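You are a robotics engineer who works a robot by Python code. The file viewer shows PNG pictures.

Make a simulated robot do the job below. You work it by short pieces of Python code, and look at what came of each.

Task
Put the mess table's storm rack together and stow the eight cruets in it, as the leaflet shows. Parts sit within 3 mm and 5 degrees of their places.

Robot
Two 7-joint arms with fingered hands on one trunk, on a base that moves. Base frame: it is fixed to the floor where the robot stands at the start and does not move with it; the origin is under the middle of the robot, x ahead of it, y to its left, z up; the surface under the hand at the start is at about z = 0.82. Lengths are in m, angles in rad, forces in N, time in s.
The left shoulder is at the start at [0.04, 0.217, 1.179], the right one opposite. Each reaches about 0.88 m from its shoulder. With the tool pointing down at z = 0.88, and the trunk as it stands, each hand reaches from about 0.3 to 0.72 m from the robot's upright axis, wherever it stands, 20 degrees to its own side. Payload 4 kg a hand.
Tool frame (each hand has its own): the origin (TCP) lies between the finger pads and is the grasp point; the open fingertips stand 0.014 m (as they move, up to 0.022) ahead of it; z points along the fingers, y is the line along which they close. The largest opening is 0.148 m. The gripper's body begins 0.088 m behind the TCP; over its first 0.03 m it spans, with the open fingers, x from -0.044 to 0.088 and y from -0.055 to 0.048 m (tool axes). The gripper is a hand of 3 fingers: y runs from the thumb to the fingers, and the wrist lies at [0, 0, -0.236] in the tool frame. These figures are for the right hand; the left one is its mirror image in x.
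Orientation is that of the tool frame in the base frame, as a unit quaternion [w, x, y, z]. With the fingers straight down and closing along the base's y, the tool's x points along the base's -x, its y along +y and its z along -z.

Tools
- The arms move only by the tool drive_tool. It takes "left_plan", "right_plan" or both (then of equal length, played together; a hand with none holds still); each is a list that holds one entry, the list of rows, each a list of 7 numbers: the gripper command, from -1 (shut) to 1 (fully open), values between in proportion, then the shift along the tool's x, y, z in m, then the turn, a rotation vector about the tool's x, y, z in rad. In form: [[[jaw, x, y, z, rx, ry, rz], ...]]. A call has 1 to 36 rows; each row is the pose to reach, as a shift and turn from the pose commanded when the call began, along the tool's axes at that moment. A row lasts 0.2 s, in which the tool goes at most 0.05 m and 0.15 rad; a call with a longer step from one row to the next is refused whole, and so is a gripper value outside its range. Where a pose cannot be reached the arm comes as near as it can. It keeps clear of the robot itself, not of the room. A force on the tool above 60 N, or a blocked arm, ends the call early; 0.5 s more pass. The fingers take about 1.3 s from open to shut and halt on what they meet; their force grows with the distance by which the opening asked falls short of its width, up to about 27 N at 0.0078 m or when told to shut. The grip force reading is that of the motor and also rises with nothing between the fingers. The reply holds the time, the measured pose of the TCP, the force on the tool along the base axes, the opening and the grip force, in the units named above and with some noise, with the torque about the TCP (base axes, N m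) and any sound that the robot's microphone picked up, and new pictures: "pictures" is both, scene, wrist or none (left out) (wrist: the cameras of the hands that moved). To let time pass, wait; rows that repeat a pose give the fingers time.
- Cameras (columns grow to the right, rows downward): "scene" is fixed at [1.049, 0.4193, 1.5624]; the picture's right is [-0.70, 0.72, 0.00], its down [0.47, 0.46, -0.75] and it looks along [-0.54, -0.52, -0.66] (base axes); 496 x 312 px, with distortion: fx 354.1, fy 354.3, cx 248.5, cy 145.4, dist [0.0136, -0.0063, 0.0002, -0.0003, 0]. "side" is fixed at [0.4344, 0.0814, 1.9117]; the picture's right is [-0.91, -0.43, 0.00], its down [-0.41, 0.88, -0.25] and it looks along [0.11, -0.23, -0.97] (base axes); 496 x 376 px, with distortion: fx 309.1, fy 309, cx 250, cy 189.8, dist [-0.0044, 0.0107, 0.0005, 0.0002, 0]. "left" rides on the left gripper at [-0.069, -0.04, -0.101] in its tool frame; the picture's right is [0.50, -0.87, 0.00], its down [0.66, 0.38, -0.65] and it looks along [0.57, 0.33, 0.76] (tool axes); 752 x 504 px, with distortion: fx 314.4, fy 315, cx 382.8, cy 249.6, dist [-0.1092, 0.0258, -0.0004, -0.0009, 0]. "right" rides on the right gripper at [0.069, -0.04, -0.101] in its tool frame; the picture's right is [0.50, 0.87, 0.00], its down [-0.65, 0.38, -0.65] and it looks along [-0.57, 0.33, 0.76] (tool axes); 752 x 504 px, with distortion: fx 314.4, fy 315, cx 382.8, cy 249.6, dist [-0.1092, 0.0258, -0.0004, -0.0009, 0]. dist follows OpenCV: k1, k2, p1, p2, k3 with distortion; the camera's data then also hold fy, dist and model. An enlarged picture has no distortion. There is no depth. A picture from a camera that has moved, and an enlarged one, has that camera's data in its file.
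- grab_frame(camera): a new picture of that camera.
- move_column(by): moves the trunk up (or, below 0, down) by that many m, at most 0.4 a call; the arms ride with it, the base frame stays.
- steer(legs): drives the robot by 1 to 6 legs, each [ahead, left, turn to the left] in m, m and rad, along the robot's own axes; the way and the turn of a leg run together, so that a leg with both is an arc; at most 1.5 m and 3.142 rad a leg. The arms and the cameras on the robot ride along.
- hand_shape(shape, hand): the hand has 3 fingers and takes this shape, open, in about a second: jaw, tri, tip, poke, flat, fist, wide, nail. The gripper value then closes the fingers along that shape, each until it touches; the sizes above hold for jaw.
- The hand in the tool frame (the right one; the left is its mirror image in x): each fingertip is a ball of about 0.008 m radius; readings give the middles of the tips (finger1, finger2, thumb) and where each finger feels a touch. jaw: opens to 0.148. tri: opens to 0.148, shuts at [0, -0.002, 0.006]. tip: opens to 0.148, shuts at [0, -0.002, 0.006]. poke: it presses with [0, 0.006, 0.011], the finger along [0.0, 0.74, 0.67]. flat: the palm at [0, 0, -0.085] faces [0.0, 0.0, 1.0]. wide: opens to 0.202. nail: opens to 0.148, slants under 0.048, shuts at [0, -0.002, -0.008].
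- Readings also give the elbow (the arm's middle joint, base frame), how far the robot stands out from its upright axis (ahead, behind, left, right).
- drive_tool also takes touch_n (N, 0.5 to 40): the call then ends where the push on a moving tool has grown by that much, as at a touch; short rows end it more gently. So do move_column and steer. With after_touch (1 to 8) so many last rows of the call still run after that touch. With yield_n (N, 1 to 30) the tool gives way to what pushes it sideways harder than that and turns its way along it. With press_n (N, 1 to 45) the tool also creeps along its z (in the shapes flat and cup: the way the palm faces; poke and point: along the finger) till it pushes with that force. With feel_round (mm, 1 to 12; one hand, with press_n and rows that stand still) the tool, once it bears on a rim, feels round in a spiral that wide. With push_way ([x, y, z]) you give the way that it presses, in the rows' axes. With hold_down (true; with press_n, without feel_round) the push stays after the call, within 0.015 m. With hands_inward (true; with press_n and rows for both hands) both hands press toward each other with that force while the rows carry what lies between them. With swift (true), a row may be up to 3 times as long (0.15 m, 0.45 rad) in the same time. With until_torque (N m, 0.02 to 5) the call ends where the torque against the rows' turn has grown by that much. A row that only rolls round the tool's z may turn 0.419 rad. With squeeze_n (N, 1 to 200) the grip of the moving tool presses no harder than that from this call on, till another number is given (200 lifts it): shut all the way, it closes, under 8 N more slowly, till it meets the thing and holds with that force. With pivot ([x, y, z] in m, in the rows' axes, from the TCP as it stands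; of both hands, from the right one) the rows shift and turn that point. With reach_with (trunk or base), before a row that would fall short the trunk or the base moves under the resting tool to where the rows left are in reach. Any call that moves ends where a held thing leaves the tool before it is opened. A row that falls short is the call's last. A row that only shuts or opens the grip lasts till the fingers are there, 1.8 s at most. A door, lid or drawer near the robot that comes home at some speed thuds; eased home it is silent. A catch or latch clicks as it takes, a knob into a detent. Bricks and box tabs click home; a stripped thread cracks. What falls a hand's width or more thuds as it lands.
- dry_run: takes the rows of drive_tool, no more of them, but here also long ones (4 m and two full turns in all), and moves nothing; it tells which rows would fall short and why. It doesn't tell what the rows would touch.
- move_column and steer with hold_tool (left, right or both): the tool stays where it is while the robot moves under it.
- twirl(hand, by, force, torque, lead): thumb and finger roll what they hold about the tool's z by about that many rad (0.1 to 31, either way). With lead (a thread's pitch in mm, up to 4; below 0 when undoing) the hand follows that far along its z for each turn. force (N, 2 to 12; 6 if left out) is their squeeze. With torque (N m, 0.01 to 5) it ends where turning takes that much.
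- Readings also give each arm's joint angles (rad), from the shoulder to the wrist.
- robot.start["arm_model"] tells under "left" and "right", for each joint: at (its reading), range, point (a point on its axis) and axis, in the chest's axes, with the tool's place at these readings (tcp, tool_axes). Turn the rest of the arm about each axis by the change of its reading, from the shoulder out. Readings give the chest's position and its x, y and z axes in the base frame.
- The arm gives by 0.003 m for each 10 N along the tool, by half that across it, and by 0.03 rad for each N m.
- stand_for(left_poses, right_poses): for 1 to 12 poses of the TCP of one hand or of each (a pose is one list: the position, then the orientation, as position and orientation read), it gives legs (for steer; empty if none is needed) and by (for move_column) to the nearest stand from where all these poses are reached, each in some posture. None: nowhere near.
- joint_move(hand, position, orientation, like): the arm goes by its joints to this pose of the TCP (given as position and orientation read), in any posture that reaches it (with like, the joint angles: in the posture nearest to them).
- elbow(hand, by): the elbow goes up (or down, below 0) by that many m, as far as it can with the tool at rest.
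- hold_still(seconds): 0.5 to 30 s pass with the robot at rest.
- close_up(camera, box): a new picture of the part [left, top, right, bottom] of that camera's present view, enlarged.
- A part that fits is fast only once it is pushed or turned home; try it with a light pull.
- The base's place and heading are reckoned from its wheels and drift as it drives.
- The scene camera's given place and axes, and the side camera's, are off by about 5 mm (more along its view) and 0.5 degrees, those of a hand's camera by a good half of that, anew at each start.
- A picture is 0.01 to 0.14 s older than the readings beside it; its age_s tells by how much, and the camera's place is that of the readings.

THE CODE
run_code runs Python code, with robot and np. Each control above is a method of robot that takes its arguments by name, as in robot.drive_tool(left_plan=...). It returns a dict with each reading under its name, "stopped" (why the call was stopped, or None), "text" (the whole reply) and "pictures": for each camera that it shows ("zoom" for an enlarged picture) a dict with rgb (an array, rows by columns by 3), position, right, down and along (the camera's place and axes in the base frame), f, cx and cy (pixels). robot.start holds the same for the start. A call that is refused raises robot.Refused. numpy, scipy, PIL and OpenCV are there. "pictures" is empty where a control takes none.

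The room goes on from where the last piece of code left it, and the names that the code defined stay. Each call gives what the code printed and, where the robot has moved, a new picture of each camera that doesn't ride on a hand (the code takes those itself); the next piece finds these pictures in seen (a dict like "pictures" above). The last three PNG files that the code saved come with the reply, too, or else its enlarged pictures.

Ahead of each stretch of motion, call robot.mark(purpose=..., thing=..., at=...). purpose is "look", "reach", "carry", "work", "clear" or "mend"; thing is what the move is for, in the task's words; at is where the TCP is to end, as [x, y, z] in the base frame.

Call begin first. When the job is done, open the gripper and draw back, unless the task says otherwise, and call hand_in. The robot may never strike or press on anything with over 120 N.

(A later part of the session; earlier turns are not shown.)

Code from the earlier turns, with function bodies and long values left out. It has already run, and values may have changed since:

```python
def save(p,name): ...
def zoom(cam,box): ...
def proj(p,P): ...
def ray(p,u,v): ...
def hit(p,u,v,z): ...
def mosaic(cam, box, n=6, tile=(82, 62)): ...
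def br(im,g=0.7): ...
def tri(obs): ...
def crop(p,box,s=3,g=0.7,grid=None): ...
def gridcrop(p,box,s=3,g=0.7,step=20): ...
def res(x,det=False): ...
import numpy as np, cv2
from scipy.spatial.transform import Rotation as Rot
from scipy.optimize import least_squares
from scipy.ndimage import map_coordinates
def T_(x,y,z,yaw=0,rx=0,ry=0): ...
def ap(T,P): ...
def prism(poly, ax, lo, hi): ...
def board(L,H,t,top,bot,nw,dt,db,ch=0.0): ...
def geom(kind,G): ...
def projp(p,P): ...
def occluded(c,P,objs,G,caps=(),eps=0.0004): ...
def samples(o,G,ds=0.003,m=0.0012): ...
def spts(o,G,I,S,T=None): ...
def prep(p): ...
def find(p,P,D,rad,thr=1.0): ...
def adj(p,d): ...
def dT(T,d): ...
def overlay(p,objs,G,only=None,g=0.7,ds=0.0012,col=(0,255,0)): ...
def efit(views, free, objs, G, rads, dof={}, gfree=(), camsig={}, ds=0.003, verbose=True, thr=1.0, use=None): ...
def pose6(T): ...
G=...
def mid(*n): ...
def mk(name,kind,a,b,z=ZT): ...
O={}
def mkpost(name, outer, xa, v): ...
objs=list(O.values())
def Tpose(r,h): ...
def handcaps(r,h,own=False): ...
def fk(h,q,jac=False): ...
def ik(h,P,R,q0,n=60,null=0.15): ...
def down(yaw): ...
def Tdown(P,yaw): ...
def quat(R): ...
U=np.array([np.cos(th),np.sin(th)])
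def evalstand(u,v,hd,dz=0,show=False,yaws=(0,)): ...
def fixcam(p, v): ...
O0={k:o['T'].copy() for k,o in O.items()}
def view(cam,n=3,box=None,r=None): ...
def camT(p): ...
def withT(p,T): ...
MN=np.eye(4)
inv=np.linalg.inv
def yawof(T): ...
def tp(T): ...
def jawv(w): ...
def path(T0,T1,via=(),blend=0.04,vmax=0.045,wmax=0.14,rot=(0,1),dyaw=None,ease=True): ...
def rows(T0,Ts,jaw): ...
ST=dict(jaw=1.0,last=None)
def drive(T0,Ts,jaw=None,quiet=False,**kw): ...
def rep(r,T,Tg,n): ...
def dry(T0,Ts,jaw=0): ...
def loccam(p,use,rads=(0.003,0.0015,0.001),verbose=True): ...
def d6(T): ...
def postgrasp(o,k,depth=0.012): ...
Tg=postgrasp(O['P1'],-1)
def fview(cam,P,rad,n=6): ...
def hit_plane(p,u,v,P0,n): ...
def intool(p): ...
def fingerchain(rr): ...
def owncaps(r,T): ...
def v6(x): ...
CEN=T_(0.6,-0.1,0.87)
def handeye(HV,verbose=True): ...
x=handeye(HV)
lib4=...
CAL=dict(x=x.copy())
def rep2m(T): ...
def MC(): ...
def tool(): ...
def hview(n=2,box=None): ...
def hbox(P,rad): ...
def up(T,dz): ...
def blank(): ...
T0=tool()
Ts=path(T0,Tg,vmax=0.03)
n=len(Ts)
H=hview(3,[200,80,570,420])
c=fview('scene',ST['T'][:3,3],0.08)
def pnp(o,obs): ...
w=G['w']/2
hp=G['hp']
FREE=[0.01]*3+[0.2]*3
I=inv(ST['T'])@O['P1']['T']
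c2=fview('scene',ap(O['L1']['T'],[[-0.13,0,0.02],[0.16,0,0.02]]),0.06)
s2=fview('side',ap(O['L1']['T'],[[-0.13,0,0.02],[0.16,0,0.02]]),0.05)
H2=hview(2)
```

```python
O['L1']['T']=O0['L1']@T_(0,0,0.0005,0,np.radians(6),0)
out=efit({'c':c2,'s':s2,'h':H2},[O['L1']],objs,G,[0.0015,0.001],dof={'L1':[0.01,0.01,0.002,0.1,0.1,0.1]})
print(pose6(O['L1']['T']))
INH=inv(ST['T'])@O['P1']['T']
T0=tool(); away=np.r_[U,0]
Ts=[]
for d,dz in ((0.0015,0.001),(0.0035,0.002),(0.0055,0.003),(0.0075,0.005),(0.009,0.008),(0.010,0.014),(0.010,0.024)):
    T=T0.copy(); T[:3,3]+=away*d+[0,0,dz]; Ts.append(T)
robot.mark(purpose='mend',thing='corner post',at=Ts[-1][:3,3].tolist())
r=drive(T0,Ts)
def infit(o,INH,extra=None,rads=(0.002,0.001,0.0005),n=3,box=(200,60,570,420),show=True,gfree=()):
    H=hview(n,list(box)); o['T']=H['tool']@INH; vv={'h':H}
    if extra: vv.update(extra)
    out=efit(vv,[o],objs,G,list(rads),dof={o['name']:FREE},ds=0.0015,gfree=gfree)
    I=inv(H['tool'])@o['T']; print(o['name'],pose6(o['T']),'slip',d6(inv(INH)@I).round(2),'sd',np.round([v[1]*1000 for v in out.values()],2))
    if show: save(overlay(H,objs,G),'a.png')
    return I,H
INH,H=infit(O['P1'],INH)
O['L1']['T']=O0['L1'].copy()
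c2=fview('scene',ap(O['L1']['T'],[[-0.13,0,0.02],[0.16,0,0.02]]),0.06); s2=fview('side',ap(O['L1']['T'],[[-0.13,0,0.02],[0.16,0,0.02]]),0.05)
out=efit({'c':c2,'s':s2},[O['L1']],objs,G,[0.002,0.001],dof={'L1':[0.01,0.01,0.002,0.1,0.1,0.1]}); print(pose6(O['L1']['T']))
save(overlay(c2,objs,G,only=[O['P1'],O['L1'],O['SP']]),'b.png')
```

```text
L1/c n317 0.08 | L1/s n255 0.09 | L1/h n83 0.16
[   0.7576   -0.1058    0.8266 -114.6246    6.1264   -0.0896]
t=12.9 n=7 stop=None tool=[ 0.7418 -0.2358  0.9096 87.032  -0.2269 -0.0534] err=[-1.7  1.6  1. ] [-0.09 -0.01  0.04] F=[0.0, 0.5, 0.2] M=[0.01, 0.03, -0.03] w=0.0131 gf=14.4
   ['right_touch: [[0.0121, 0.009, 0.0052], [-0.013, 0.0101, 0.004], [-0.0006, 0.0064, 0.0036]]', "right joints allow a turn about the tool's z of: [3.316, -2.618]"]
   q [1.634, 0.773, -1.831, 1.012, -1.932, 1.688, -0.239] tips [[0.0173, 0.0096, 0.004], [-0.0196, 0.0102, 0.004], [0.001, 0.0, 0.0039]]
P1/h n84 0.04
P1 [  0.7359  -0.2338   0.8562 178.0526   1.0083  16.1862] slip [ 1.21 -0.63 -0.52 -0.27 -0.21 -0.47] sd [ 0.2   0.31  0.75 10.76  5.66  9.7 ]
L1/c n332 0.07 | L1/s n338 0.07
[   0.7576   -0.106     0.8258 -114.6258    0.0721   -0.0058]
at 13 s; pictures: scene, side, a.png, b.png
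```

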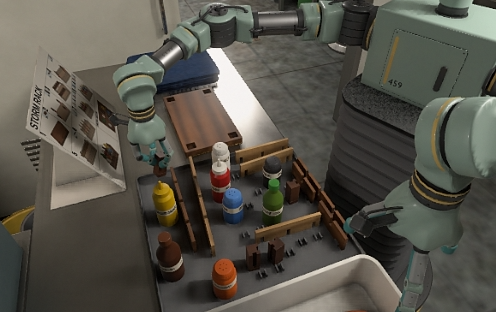

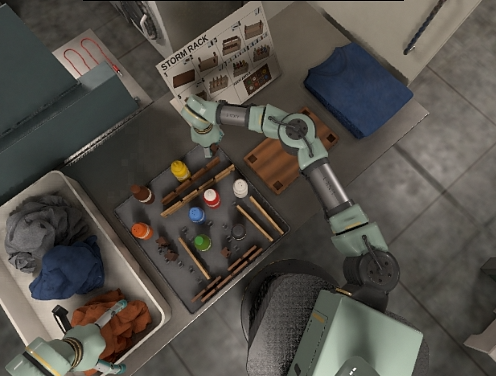

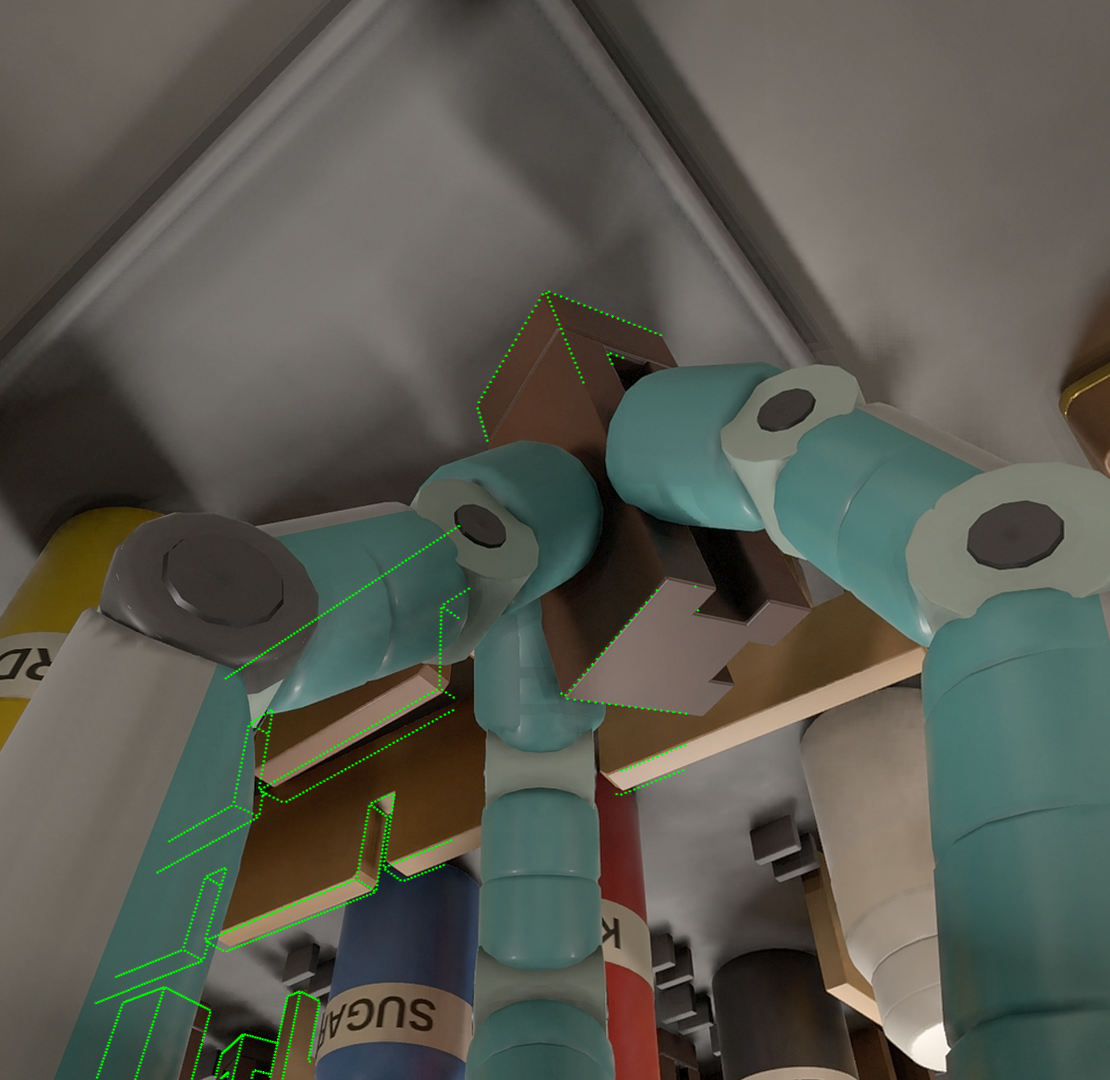

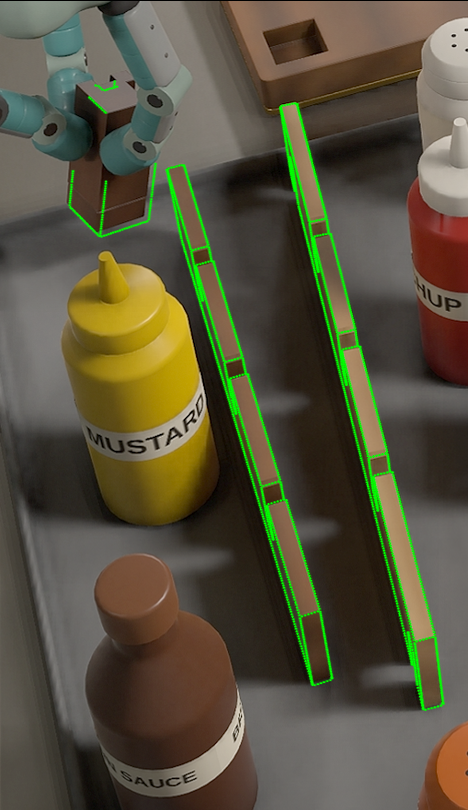

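```python
lib5=r'''
_find=find if '_find' not in globals() else _find
def find(p,P,D,rad,thr=1.0):
    q,n,ok,pxm,b=_find(p,P,D,rad,thr)
    if 'tool' in p:
        if '_mk' not in p:
            im=cv2.GaussianBlur(p['rgb'],(0,0),1.5).astype(float); m=((im[...,1]>im[...,0]*1.03+1)).astype(np.uint8)
            p['_mk']=cv2.dilate(cv2.morphologyEx(m,cv2.MORPH_OPEN,np.ones((3,3))),np.ones((11,11)))
        H,W=p['_mk'].shape
        for z in (q,projp(p,P)): ok&=p['_mk'][np.clip(z[:,1].astype(int),0,H-1),np.clip(z[:,0].astype(int),0,W-1)]==0
    return q,n,ok,pxm,b
def fingerchain(rr):
    k=np.array([np.interp(rr,[0.0,0.02,0.0333,0.082],[0.045,0.053,0.058,0.066]),np.interp(rr,[0,0.0333,0.082],[-0.039,-0.0445,-0.049])]); return k,np.array([rr,0.006])
def owncaps(r,T):
    C=[]
    for tip,d in zip(np.array(r['right_fingertips']),np.array([[0.866,0.5],[-0.866,0.5],[0,-1.]])):
        k,t=fingerchain(tip[:2]@d); dj=k+(t-k)*0.55+[0.002,0.002]
        C+=[(ap(T,np.r_[d*0.04,-0.088]),ap(T,np.r_[d*k[0],k[1]]),0.0125),(ap(T,np.r_[d*k[0],k[1]]),ap(T,np.r_[d*dj[0],dj[1]]),0.0115),(ap(T,np.r_[d*dj[0],dj[1]]),ap(T,tip),0.008)]
    return C
def socket(sx,sy):
    k={(-1,-1):0,(1,-1):1,(1,1):2,(-1,1):3}[sx,sy]
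    return O['base']['T']@T_(sx*2*G['p'],sy*G['q'],-G['hd'],k*np.pi/2)
def relfit(o,INH,use=None,n=3,box=(150,20,620,420),rads=(0.002,0.001,0.0005),fixed=True,show=True,extra=None):
    # pose of the hand camera against the standing things, then of the held thing
    H=hview(n,list(box)); o['T']=H['tool']@INH; vv={'h':H}
    out=efit(vv,[],objs,G,list(rads),camsig={'h':[0.001]*3+[0.002]*3},use=use or [O['base']],ds=0.002); H=vv['h']
    Tt=camT(H)@inv(MC()); print('cam corr',d6(Tt@inv(H['tool']))[3:].round(2),((Tt-H['tool'])[:3,3]*1000).round(2)); o['T']=Tt@INH
    if fixed:
        vv['c']=fview('scene',ap(o['T'],np.array(geom(o['kind'],G)[0]).reshape(-1,3)),0.03)
    out=efit(vv,[o],objs,G,list(rads),dof={o['name']:[0.003]*3+[0.05]*3},ds=0.0015)
    I=inv(Tt)@o['T']; print(o['name'],pose6(o['T']),'slip',d6(inv(INH)@I).round(2),'sd',np.round([v[1]*1000 for v in out.values()],2))
    if show:
        save(overlay(H,objs,G),'a.png')
        if fixed: save(cv2.resize(overlay(vv['c'],objs,G),None,fx=2,fy=2,interpolation=cv2.INTER_CUBIC),'b.png')
    return I,Tt,vv
'''
exec(lib5)
G['hd']=0.012
INH,H=infit(O['P1'],INH,rads=(0.001,0.0005))
T0=tool(); Tt=up(socket(-1,1),0.012+0.008)@inv(INH); print(tp(Tt))
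Ts=path(T0,Tt,via=[T0[:3,3]+[0,0,0.05],Tt[:3,3]+[0,0,0.035]],rot=(0.15,0.85),vmax=0.035); print(len(Ts))
print(np.array([(T@INH)[:3,3] for T in Ts]))
res_=robot.dry_run(right_plan=[rows(T0,Ts,-1)])['text']; print(res_)
if res_.startswith('every'):
    robot.mark(purpose='carry',thing='corner post',at=(socket(-1,1)@inv(INH))[:3,3].tolist())
    r=drive(T0,Ts)
    INH,Tt,vv=relfit(O['P1'],INH); print('vs socket',d6(inv(socket(-1,1))@O['P1']['T']))
```

```text
P1/h n151 0.05
P1 [  0.736   -0.2338   0.8566 177.7783   0.3725  16.0744] slip [-0.23  0.    0.34 -0.56 -0.12 -0.26] sd [0.17 0.21 0.4  4.31 4.28 6.13]
[ 0.6133 -0.2853  0.9047 66.5128  6.3374 14.7053]
8
[[ 0.736  -0.2338  0.8734]
 [ 0.724  -0.2368  0.8996]
 [ 0.6931 -0.246   0.9014]
 [ 0.6621 -0.2552  0.8977]
 [ 0.6312 -0.2645  0.8942]
 [ 0.602  -0.2732  0.8852]
 [ 0.5955 -0.2755  0.8646]
 [ 0.5955 -0.2755  0.8554]]
every row is in reach
right fingertips at the last pose, as now bent (base frame): [[0.599, -0.299, 0.903], [0.612, -0.266, 0.904], [0.614, -0.287, 0.902]]
t=15.1 n=8 stop=None tool=[ 0.6115 -0.2888  0.905  66.6595  6.5746 14.8854] err=[-1.9 -3.5  0.3] [0.27 0.17 0.09] F=[0.5, 0.1, 0.4] M=[-0.02, 0.01, 0.01] w=0.0132 gf=13.4
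   ['right_touch: [[0.0121, 0.0085, 0.004], [-0.0142, 0.0101, 0.0045], [-0.0009, 0.0064, 0.0049]]', "right joints allow a turn about the tool's z of: [3.142, -2.793]"]
   q [1.674, 1.025, -1.915, 1.213, -1.899, 1.929, -0.07] tips [[0.0168, 0.0089, 0.0049], [-0.0196, 0.0102, 0.004], [0.001, 0.0, 0.0039]]
base/h n96 0.03
cam corr [ 0.02 -0.01 -0.03] [0.74 0.67 0.23]
P1/h n148 0.18 | P1/c n77 0.06
P1 [  0.5944  -0.2786   0.857  157.4541  -0.5685  -0.7786] slip [-0.36  0.36  1.01 -0.36 -0.52  0.21] sd [0.11 0.15 0.17 3.72 2.83 6.13]
vs socket [-0.1983  3.2191 21.6681 -0.5667 -0.7799  0.2686]
at 15 s; pictures: scene, side, a.png, b.png
```

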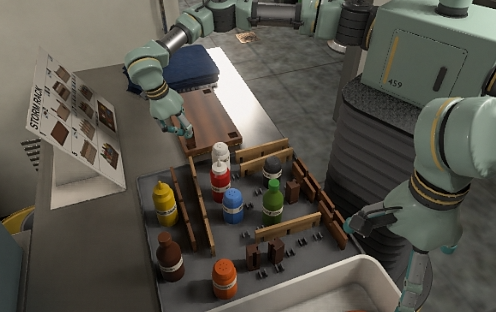

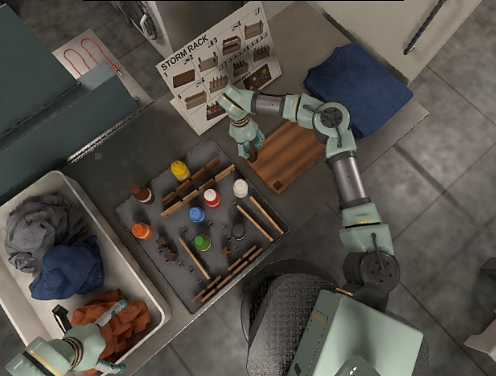

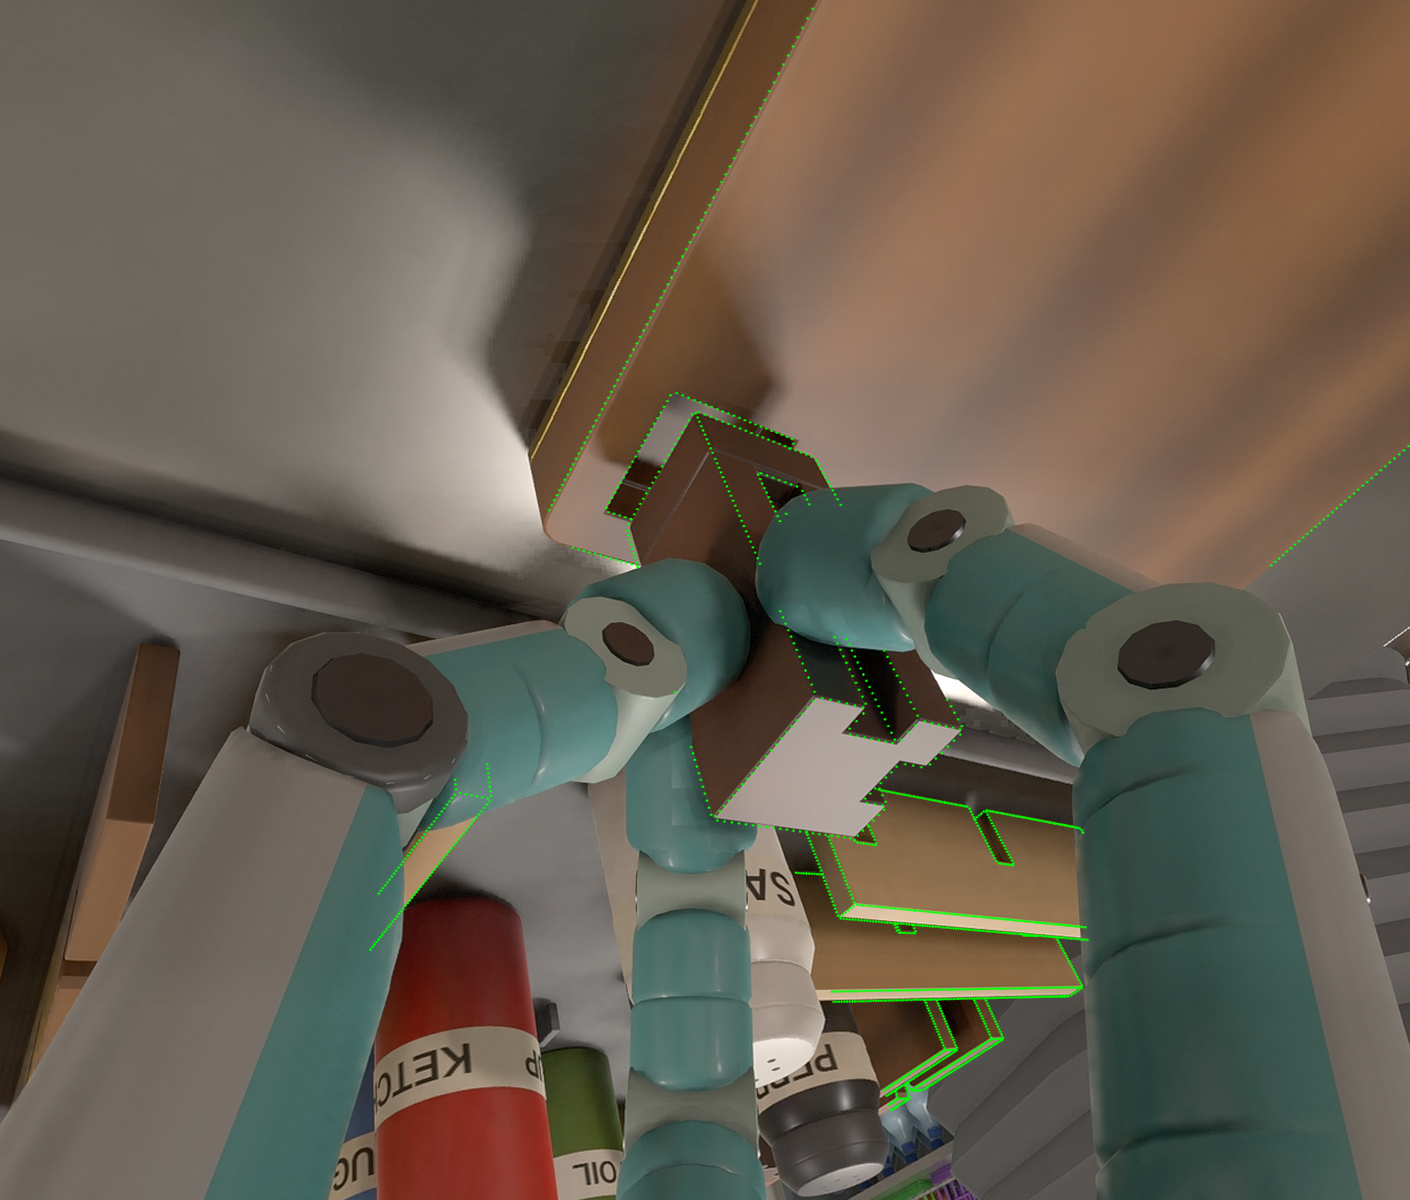

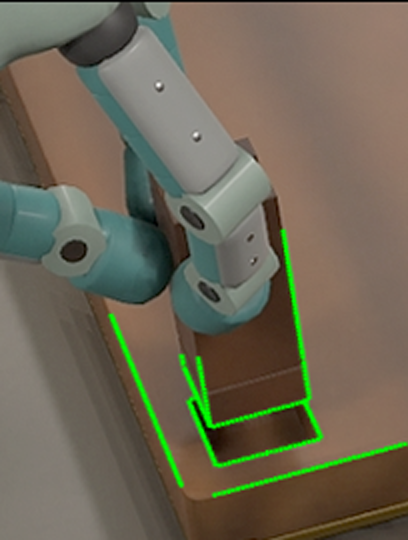

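```python
lib6=r'''
def relfit(o,INH,use=None,n=3,box=(150,20,620,420),rads=(0.002,0.001,0.0005),fixed=('scene',),show=True,also=(),dof=None,pad=0.03):
    H=hview(n,list(box)); o['T']=H['tool']@INH; vv={'h':H}; use=list(use or [O['base']])
    for cam in fixed: vv[cam]=fview(cam,ap(o['T'],np.array(geom(o['kind'],G)[0]).reshape(-1,3)),pad)
    cs={'h':[0.001]*3+[0.002]*3}
    efit(vv,[],objs,G,[rads[0]],camsig=cs,use=use,ds=0.002,verbose=False); o['T']=camT(vv['h'])@inv(MC())@INH
    cs.update({k:[0,0,0,0.0003,0.0003,0.0003] for k in fixed})
    d={o['name']:[0.003]*3+[0.05]*3}; d.update(dof or {})
    out=efit(vv,[o]+list(also),objs,G,list(rads),camsig=cs,dof=d,use=[o]+use+[a for a in also if not any(a is u for u in use)],ds=0.002)
    Tt=camT(vv['h'])@inv(MC()); I=inv(Tt)@o['T']
    print('cam corr',d6(Tt@inv(H['tool']))[3:].round(2),((Tt-H['tool'])[:3,3]*1000).round(2))
    print(o['name'],pose6(o['T']),'slip',d6(inv(INH)@I).round(2),'sd',np.round([v[1]*1000 for k,v in out.items() if k[1]==o['name']],2))
    if show:
        save(overlay(vv['h'],objs,G),'a.png')
        for cam,fn in zip(fixed,('b.png','c.png')):
            im=overlay(vv[cam],objs,G); s=2 if max(im.shape)<500 else 1; save(cv2.resize(im,None,fx=s,fy=s,interpolation=cv2.INTER_CUBIC),fn)
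    return I,Tt,vv
def lin(T0,T1,fr):
    D=inv(T0)@T1; rv=Rot.from_matrix(D[:3,:3]).as_rotvec(); out=[]
    for f in fr:
        E=np.eye(4); E[:3,:3]=Rot.from_rotvec(rv*f).as_matrix(); E[:3,3]=D[:3,3]*f; out.append(T0@E)
    return out
'''
exec(lib6)
print(tp(tool()))
INH,Tt,vv=relfit(O['P1'],INH,show=False); print('vs socket',d6(inv(socket(-1,1))@O['P1']['T']))
T1=up(socket(-1,1),0.012+0.003)@inv(INH)
r=drive(Tt,lin(Tt,T1,[0.6,1]))
INH,Tt,vv=relfit(O['P1'],INH); print('vs socket',d6(inv(socket(-1,1))@O['P1']['T']))
```

```text
[ 0.6115 -0.2888  0.905  66.6595  6.5746 14.8854]
P1/h n109 0.16 | P1/scene n55 0.07 | base/h n96 0.05 | base/scene n90 0.07
cam corr [ 0.01 -0.06 -0.06] [0.79 0.47 0.54]
P1 [  0.5945  -0.2787   0.8572 157.4759  -0.5159  -0.7368] slip [ 0.08 -0.03 -0.09  0.06 -0.01  0.04] sd [0.16 0.22 0.26 4.87 3.81 7.17]
vs socket [-0.2897  3.3386 21.8701 -0.514  -0.7381  0.291 ]
t=16.0 n=2 stop=None tool=[ 0.6138 -0.2849  0.8968 66.5123  6.0334 14.2679] err=[ 1.  -0.3 -2.1] [ 0.18 -0.06  0.28] F=[0.4, -0.4, 0.7] M=[0.01, -0.01, -0.02] w=0.0123 gf=13.8
   ['right_touch: [[0.012, 0.0087, 0.0045], [-0.0137, 0.0102, 0.0039], [0.0, 0.0056, 0.0049]]', "right joints allow a turn about the tool's z of: [3.142, -2.967]"]
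   q [1.656, 1.025, -1.904, 1.237, -1.902, 1.899, -0.03] tips [[0.0168, 0.0089, 0.0049], [-0.0188, 0.0108, 0.0037], [0.0004, -0.001, 0.005]]
P1/h n100 0.13 | P1/scene n52 0.15 | base/h n87 0.06 | base/scene n79 0.15
cam corr [ 0.    0.15 -0.01] [-1.85 -1.02  1.31]
P1 [  0.5939  -0.2763   0.8489 157.4911   0.1482  -0.3767] slip [ 0.69 -0.2  -0.69  0.28 -0.23  0.04] sd [0.17 0.23 0.27 5.21 3.97 7.49]
vs socket [ 1.1283  1.3601 13.5748  0.1492 -0.3763  0.31  ]
at 16 s; pictures: scene, side, a.png, b.png
```

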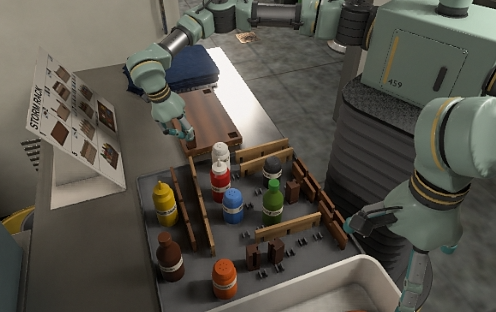

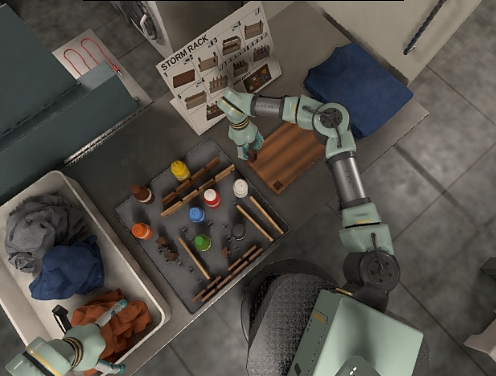

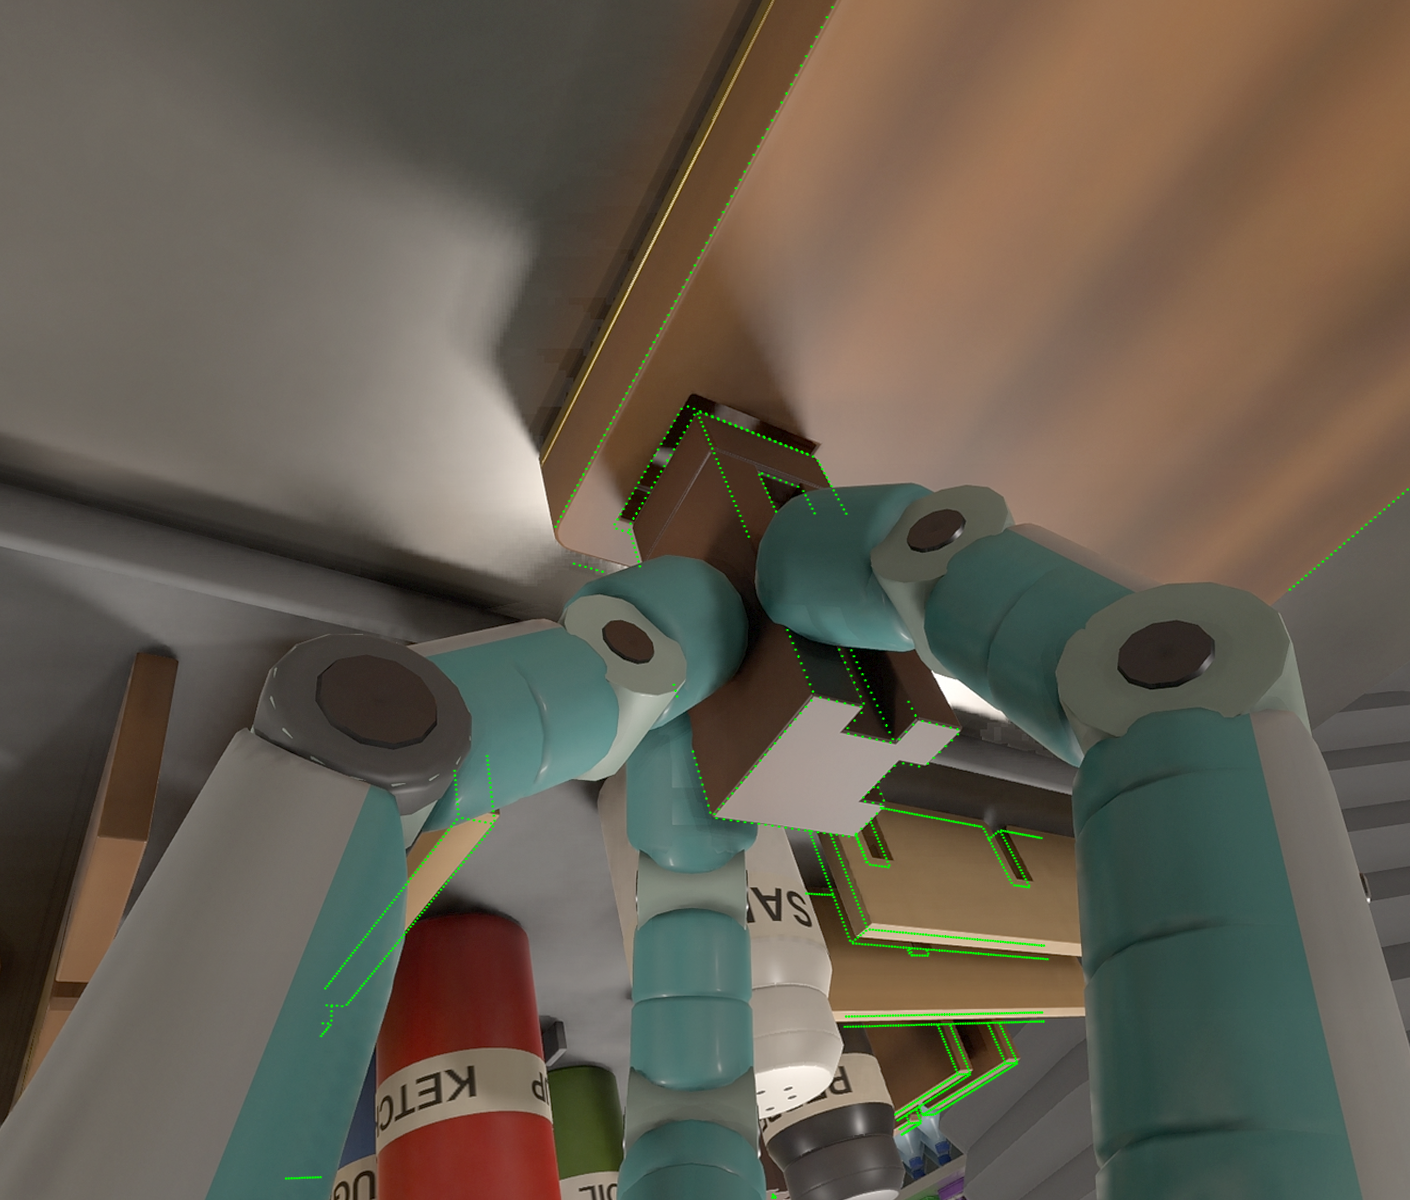

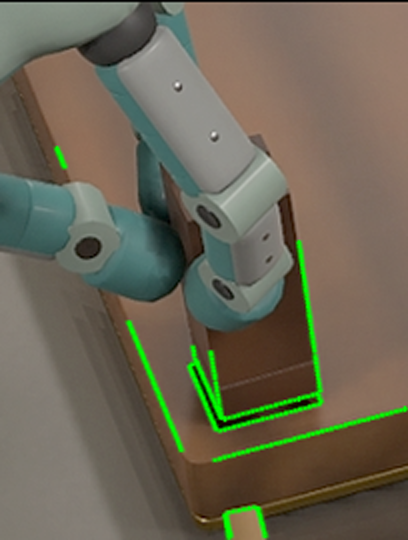

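```python
stand=lambda *ex:[o for o in objs if o['kind']!='cruet' and o['name'] not in ex]
INH,Tt,vv=relfit(O['P1'],INH,use=stand('P1'),rads=(0.001,0.0007,0.0005),show=False); print('vs socket',d6(inv(socket(-1,1))@O['P1']['T']))
save(overlay(vv['h'],objs,G),'a.png')
z=zoom('right',[330,130,455,214]); save(br(z,0.55),'b.png')
z=fview('scene',O['P2']['T'][:3,3]*0.5+O['P3']['T'][:3,3]*0.5+[0,0,0.03],0.06); save(cv2.resize(br(z,0.55),None,fx=3,fy=3,interpolation=cv2.INTER_CUBIC),'c.png')
```

```text
P1/h n74 0.07 | P1/scene n40 0.05 | base/h n31 0.09 | base/scene n80 0.09 | D1/h n202 0.26 | D2/h n88 0.19 | E1/h n55 0.13 | L2/h n36 1.04 | SP/h n21 0.44 | SP/scene n9 0.15
cam corr [ 0.3  -0.06 -0.02] [-0.24 -0.57 -1.87]
P1 [  0.5951  -0.2747   0.8452 157.7146  -0.3576  -0.5636] slip [ 0.96 -0.64 -0.54 -0.16 -0.26  0.23] sd [0.2  0.33 0.36 6.69 4.44 8.91]
vs socket [ 0.7244 -0.6198  9.8548 -0.3549 -0.5652  0.5312]
at 16 s; pictures: a.png, b.png, c.png
```

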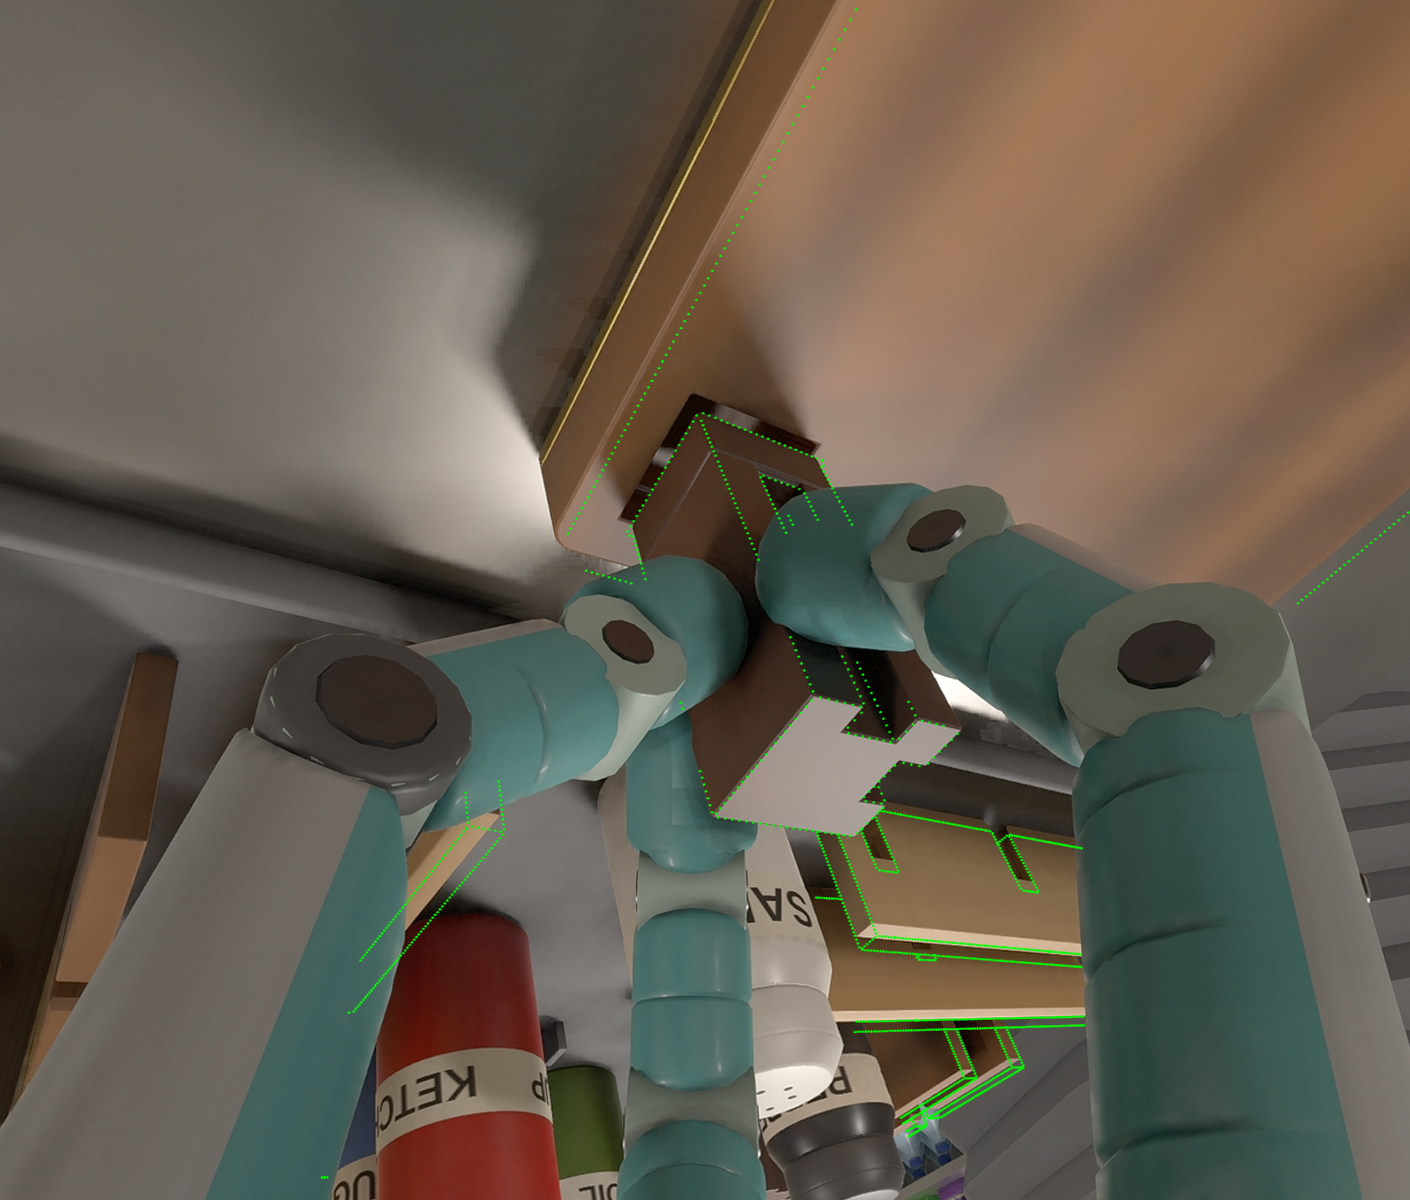

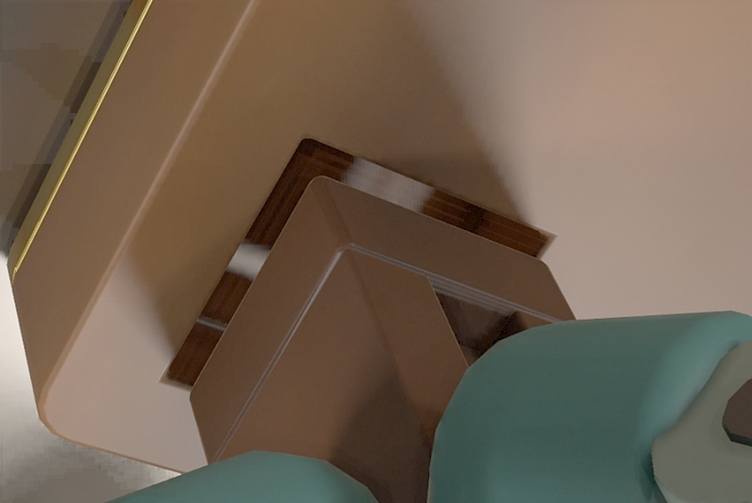

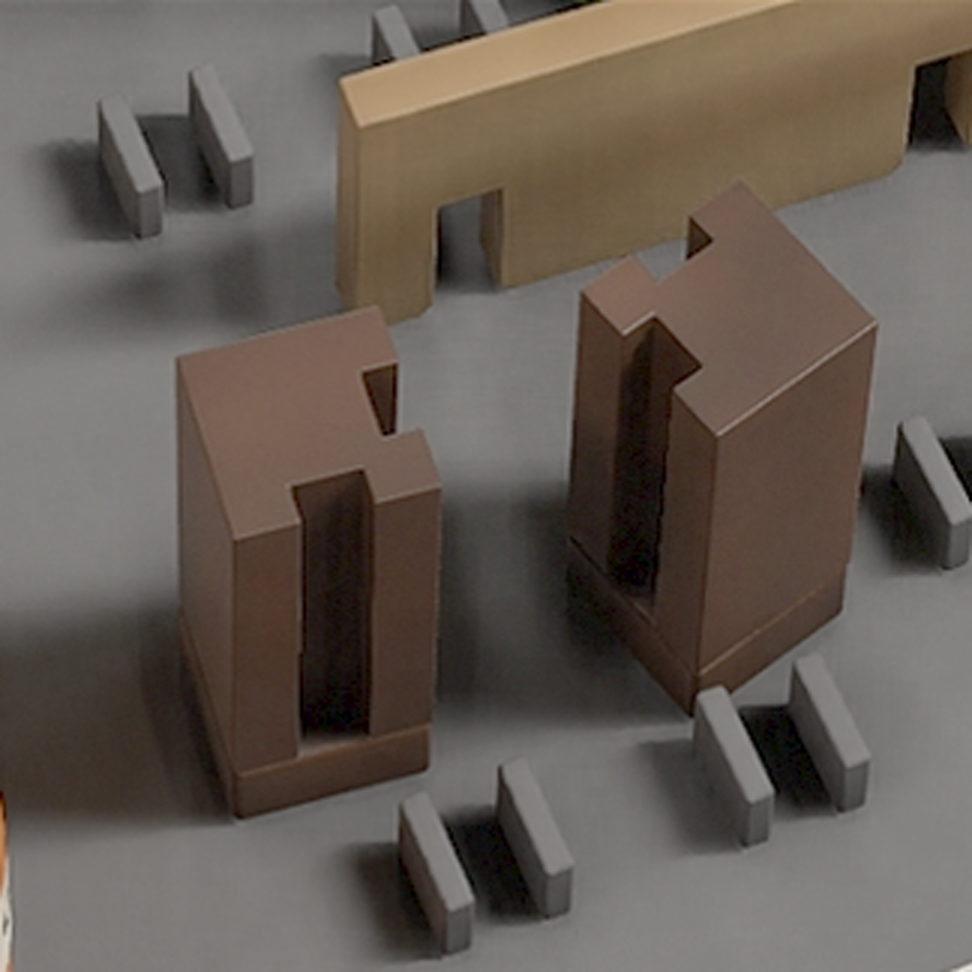

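```python
lib7=r'''
_geom=geom if '_geom' not in globals() else _geom
def geom(kind,G):
    if kind!='post': return _geom(kind,G)
    w=G['w']/2; g=G['gw']/2; d=G['gd']; h=G['hp']; f=G['hf']; wf=G['wf']/2
    poly=[(-w,-w),(w,-w),(w,-g),(w-d,-g),(w-d,g),(w,g),(w,w),(g,w),(g,w-d),(-g,w-d),(-g,w),(-w,w)]
    E=[e for e in prism(poly,2,f,h) if not(e[0][2]==f and e[1][2]==f)]
    sq=[(-wf,-wf),(wf,-wf),(wf,wf),(-wf,wf)]
    E+=[e for e in prism(sq,2,0,f) if not(e[0][2]==f and e[1][2]==f)]
    B=[([-wf,-wf,0],[wf,wf,f]),([-w,-w,f],[w-d,w-d,h]),([w-d,-w,f],[w,-g,h]),([w-d,g,f],[w,w,h]),([-w,w-d,f],[-g,w,h]),([g,w-d,f],[w,w,h])]
    return E,B
def coarse(views,use,rng=0.004,step=0.0005,occl=None,verbose=True):
    # best common shift of the things 'use' for the edges of the views
    g=np.arange(-rng,rng+1e-9,step); S=np.stack(np.meshgrid(g,g,g,indexing='ij'),-1).reshape(-1,3); sc=np.zeros(len(S)); N=0
    for p in views:
        im=prep(p); H,W=im.shape[:2]
        for o in use:
            I,Ss=samples(o,G,0.003); P,D=spts(o,G,I,Ss); uv=projp(p,P); dist=(P-p['position'])@p['along']
            v=(uv[:,0]>5)&(uv[:,0]<W-5)&(uv[:,1]>5)&(uv[:,1]<H-5)&(dist>0.02)
            if v.sum()<3: continue
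            v[v]=~occluded(p['position'],P[v],occl or objs,G,p.get('caps',()))
            if v.sum()<3: continue
            P,D,uv,dist=P[v],D[v],uv[v],dist[v]; t=projp(p,P+D*1e-4)-uv; t/=np.linalg.norm(t,axis=1)[:,None]; n=np.stack([-t[:,1],t[:,0]],1)
            Jn=np.stack([((projp(p,P+e*1e-4)-uv)*n).sum(1)/1e-4 for e in np.eye(3)],1)
            K=int(min(120,np.abs(Jn).sum(1).max()*rng+4)); s=np.arange(-K,K+1.); prof=0
            for a in(-3,0,3):
                Q=uv[:,None,:]+n[:,None,:]*s[None,:,None]+t[:,None,:]*a
                prof=prof+np.stack([map_coordinates(im[...,c],[Q[...,1],Q[...,0]],order=1,mode='nearest') for c in range(3)],-1)/3
            gr=np.minimum(np.linalg.norm(np.gradient(prof,axis=1),axis=2),8)**0.7
            from scipy.ndimage import gaussian_filter1d
            gr=gaussian_filter1d(gr,max(0.7,0.0003*p['f']/np.median(dist)),axis=1)
            ix=np.clip(np.round(S@Jn.T).astype(int)+K,0,2*K); sc+=gr[np.arange(len(P))[None,:],ix].sum(1); N+=len(P)
    sc=sc/max(N,1)*(1-0.04*(np.linalg.norm(S,axis=1)/rng)**2); b=np.argmax(sc); far=np.linalg.norm(S-S[b],axis=1)>0.002
    if verbose: print('coarse',S[b]*1000,'score %.2f next %.2f n %d'%(sc[b],sc[far].max(),N))
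    return S[b]
def stand(*ex): return [o for o in objs if o['kind']!='cruet' and o['name'] not in ex]
def hloc(H,use,held=None,INH=None,rng=0.004,verbose=False):
    if held is not None: held['T']=H['tool']@INH
    s=coarse([H],use,rng); T=camT(H); T[:3,3]-=s; H2=withT(H,T); H2['caps']=[(a-s,b-s,r) for a,b,r in H['caps']]
    if held is not None: held['T']=T@inv(MC())@INH
    vv={'h':H2}; out=efit(vv,[],objs,G,[0.0008,0.0005],camsig={'h':[0.001]*3+[0.003]*3},use=use,ds=0.002,verbose=verbose)
    Tt=camT(vv['h'])@inv(MC())
    if held is not None: held['T']=Tt@INH
    return vv['h'],Tt
def relfit(o,INH,use=None,n=3,box=(150,20,620,420),rads=(0.001,0.0007,0.0005),fixed=('scene',),show=True,also=(),dof=None,pad=0.03,gfree=(),verbose=True):
    H=hview(n,list(box)); use=list(use or stand(o['name'])); h,Tt=hloc(H,use,o,INH); vv={'h':h}
    for cam in fixed: vv[cam]=fview(cam,ap(o['T'],np.array(geom(o['kind'],G)[0]).reshape(-1,3)),pad)
    cs={'h':[0.001]*3+[0.002]*3}; cs.update({k:[0,0,0,0.0003,0.0003,0.0003] for k in fixed})
    d={o['name']:[0.003]*3+[0.05]*3}; d.update(dof or {})
    out=efit(vv,[o]+list(also),objs,G,list(rads),camsig=cs,dof=d,use=[o]+use+[a for a in also if not any(a is u for u in use)],ds=0.002,gfree=gfree,verbose=verbose)
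    Tt=camT(vv['h'])@inv(MC()); I=inv(Tt)@o['T']; ST['Tv']=Tt
    print('cam corr',d6(Tt@inv(H['tool']))[3:].round(2),((Tt-H['tool'])[:3,3]*1000).round(2),'tool',tp(Tt))
    print(o['name'],pose6(o['T']),'slip',d6(inv(INH)@I).round(2),'sd',np.round([v[1]*1000 for k,v in out.items() if k[1]==o['name']],2))
    if show:
        save(overlay(vv['h'],objs,G),'a.png')
        for cam,fn in zip(fixed,('b.png','c.png')):
            im=overlay(vv[cam],objs,G); s=2 if max(im.shape)<500 else 1; save(cv2.resize(im,None,fx=s,fy=s,interpolation=cv2.INTER_CUBIC),fn)
    return I,Tt,vv
'''
G['wf']=0.025
exec(lib7)
print(tp(tool()), ST['last']['right_position'], robot.grab_frame(camera='right')['pictures']['right']['age_s'])
INH,H=infit(O['P1'],INH,rads=(0.001,0.0005),show=False)
INH,Tt,vv=relfit(O['P1'],INH,gfree=('wf','hp')); print('vs socket',d6(inv(socket(-1,1))@O['P1']['T']),G['wf'],G['hp'])
```

```text
[ 0.6138 -0.2849  0.8968 66.5123  6.0334 14.2679] [0.6138, -0.2845, 0.8968] 0.095
P1/h n139 0.07
P1 [  0.5959  -0.2758   0.8477 158.0397   0.3757  -0.1339] slip [-1.11  1.09  0.65  0.44  0.37  0.31] sd [0.18 0.28 0.38 4.95 3.27 6.7 ]
coarse [ 0.5 -0.5 -2.5] score 3.68 next 3.38 n 436
P1/h n100 0.12 | P1/scene n56 0.13 | base/h n86 0.06 | base/scene n81 0.10 | D1/h n216 0.06 | D2/h n133 0.06 | E1/h n64 0.05 | L2/h n70 0.06 | SP/h n28 0.10 | SP/scene n3 0.40
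cam corr [ 0.18  0.08 -0.02] [-0.87  1.16  1.47] tool [ 0.6129 -0.2837  0.8983 66.5334  6.2091 14.3497]
P1 [  0.5952  -0.2748   0.8499 157.9723   0.1631  -0.3605] slip [-0.33  0.25  0.68 -0.08 -0.09 -0.05] sd [0.16 0.23 0.34 6.56 3.94 7.36]
vs socket [ 0.5791 -0.5048 14.5326  0.1656 -0.3593  0.7912] 0.025160345710604787 0.06481841822697802
at 16 s; pictures: a.png, b.png
```

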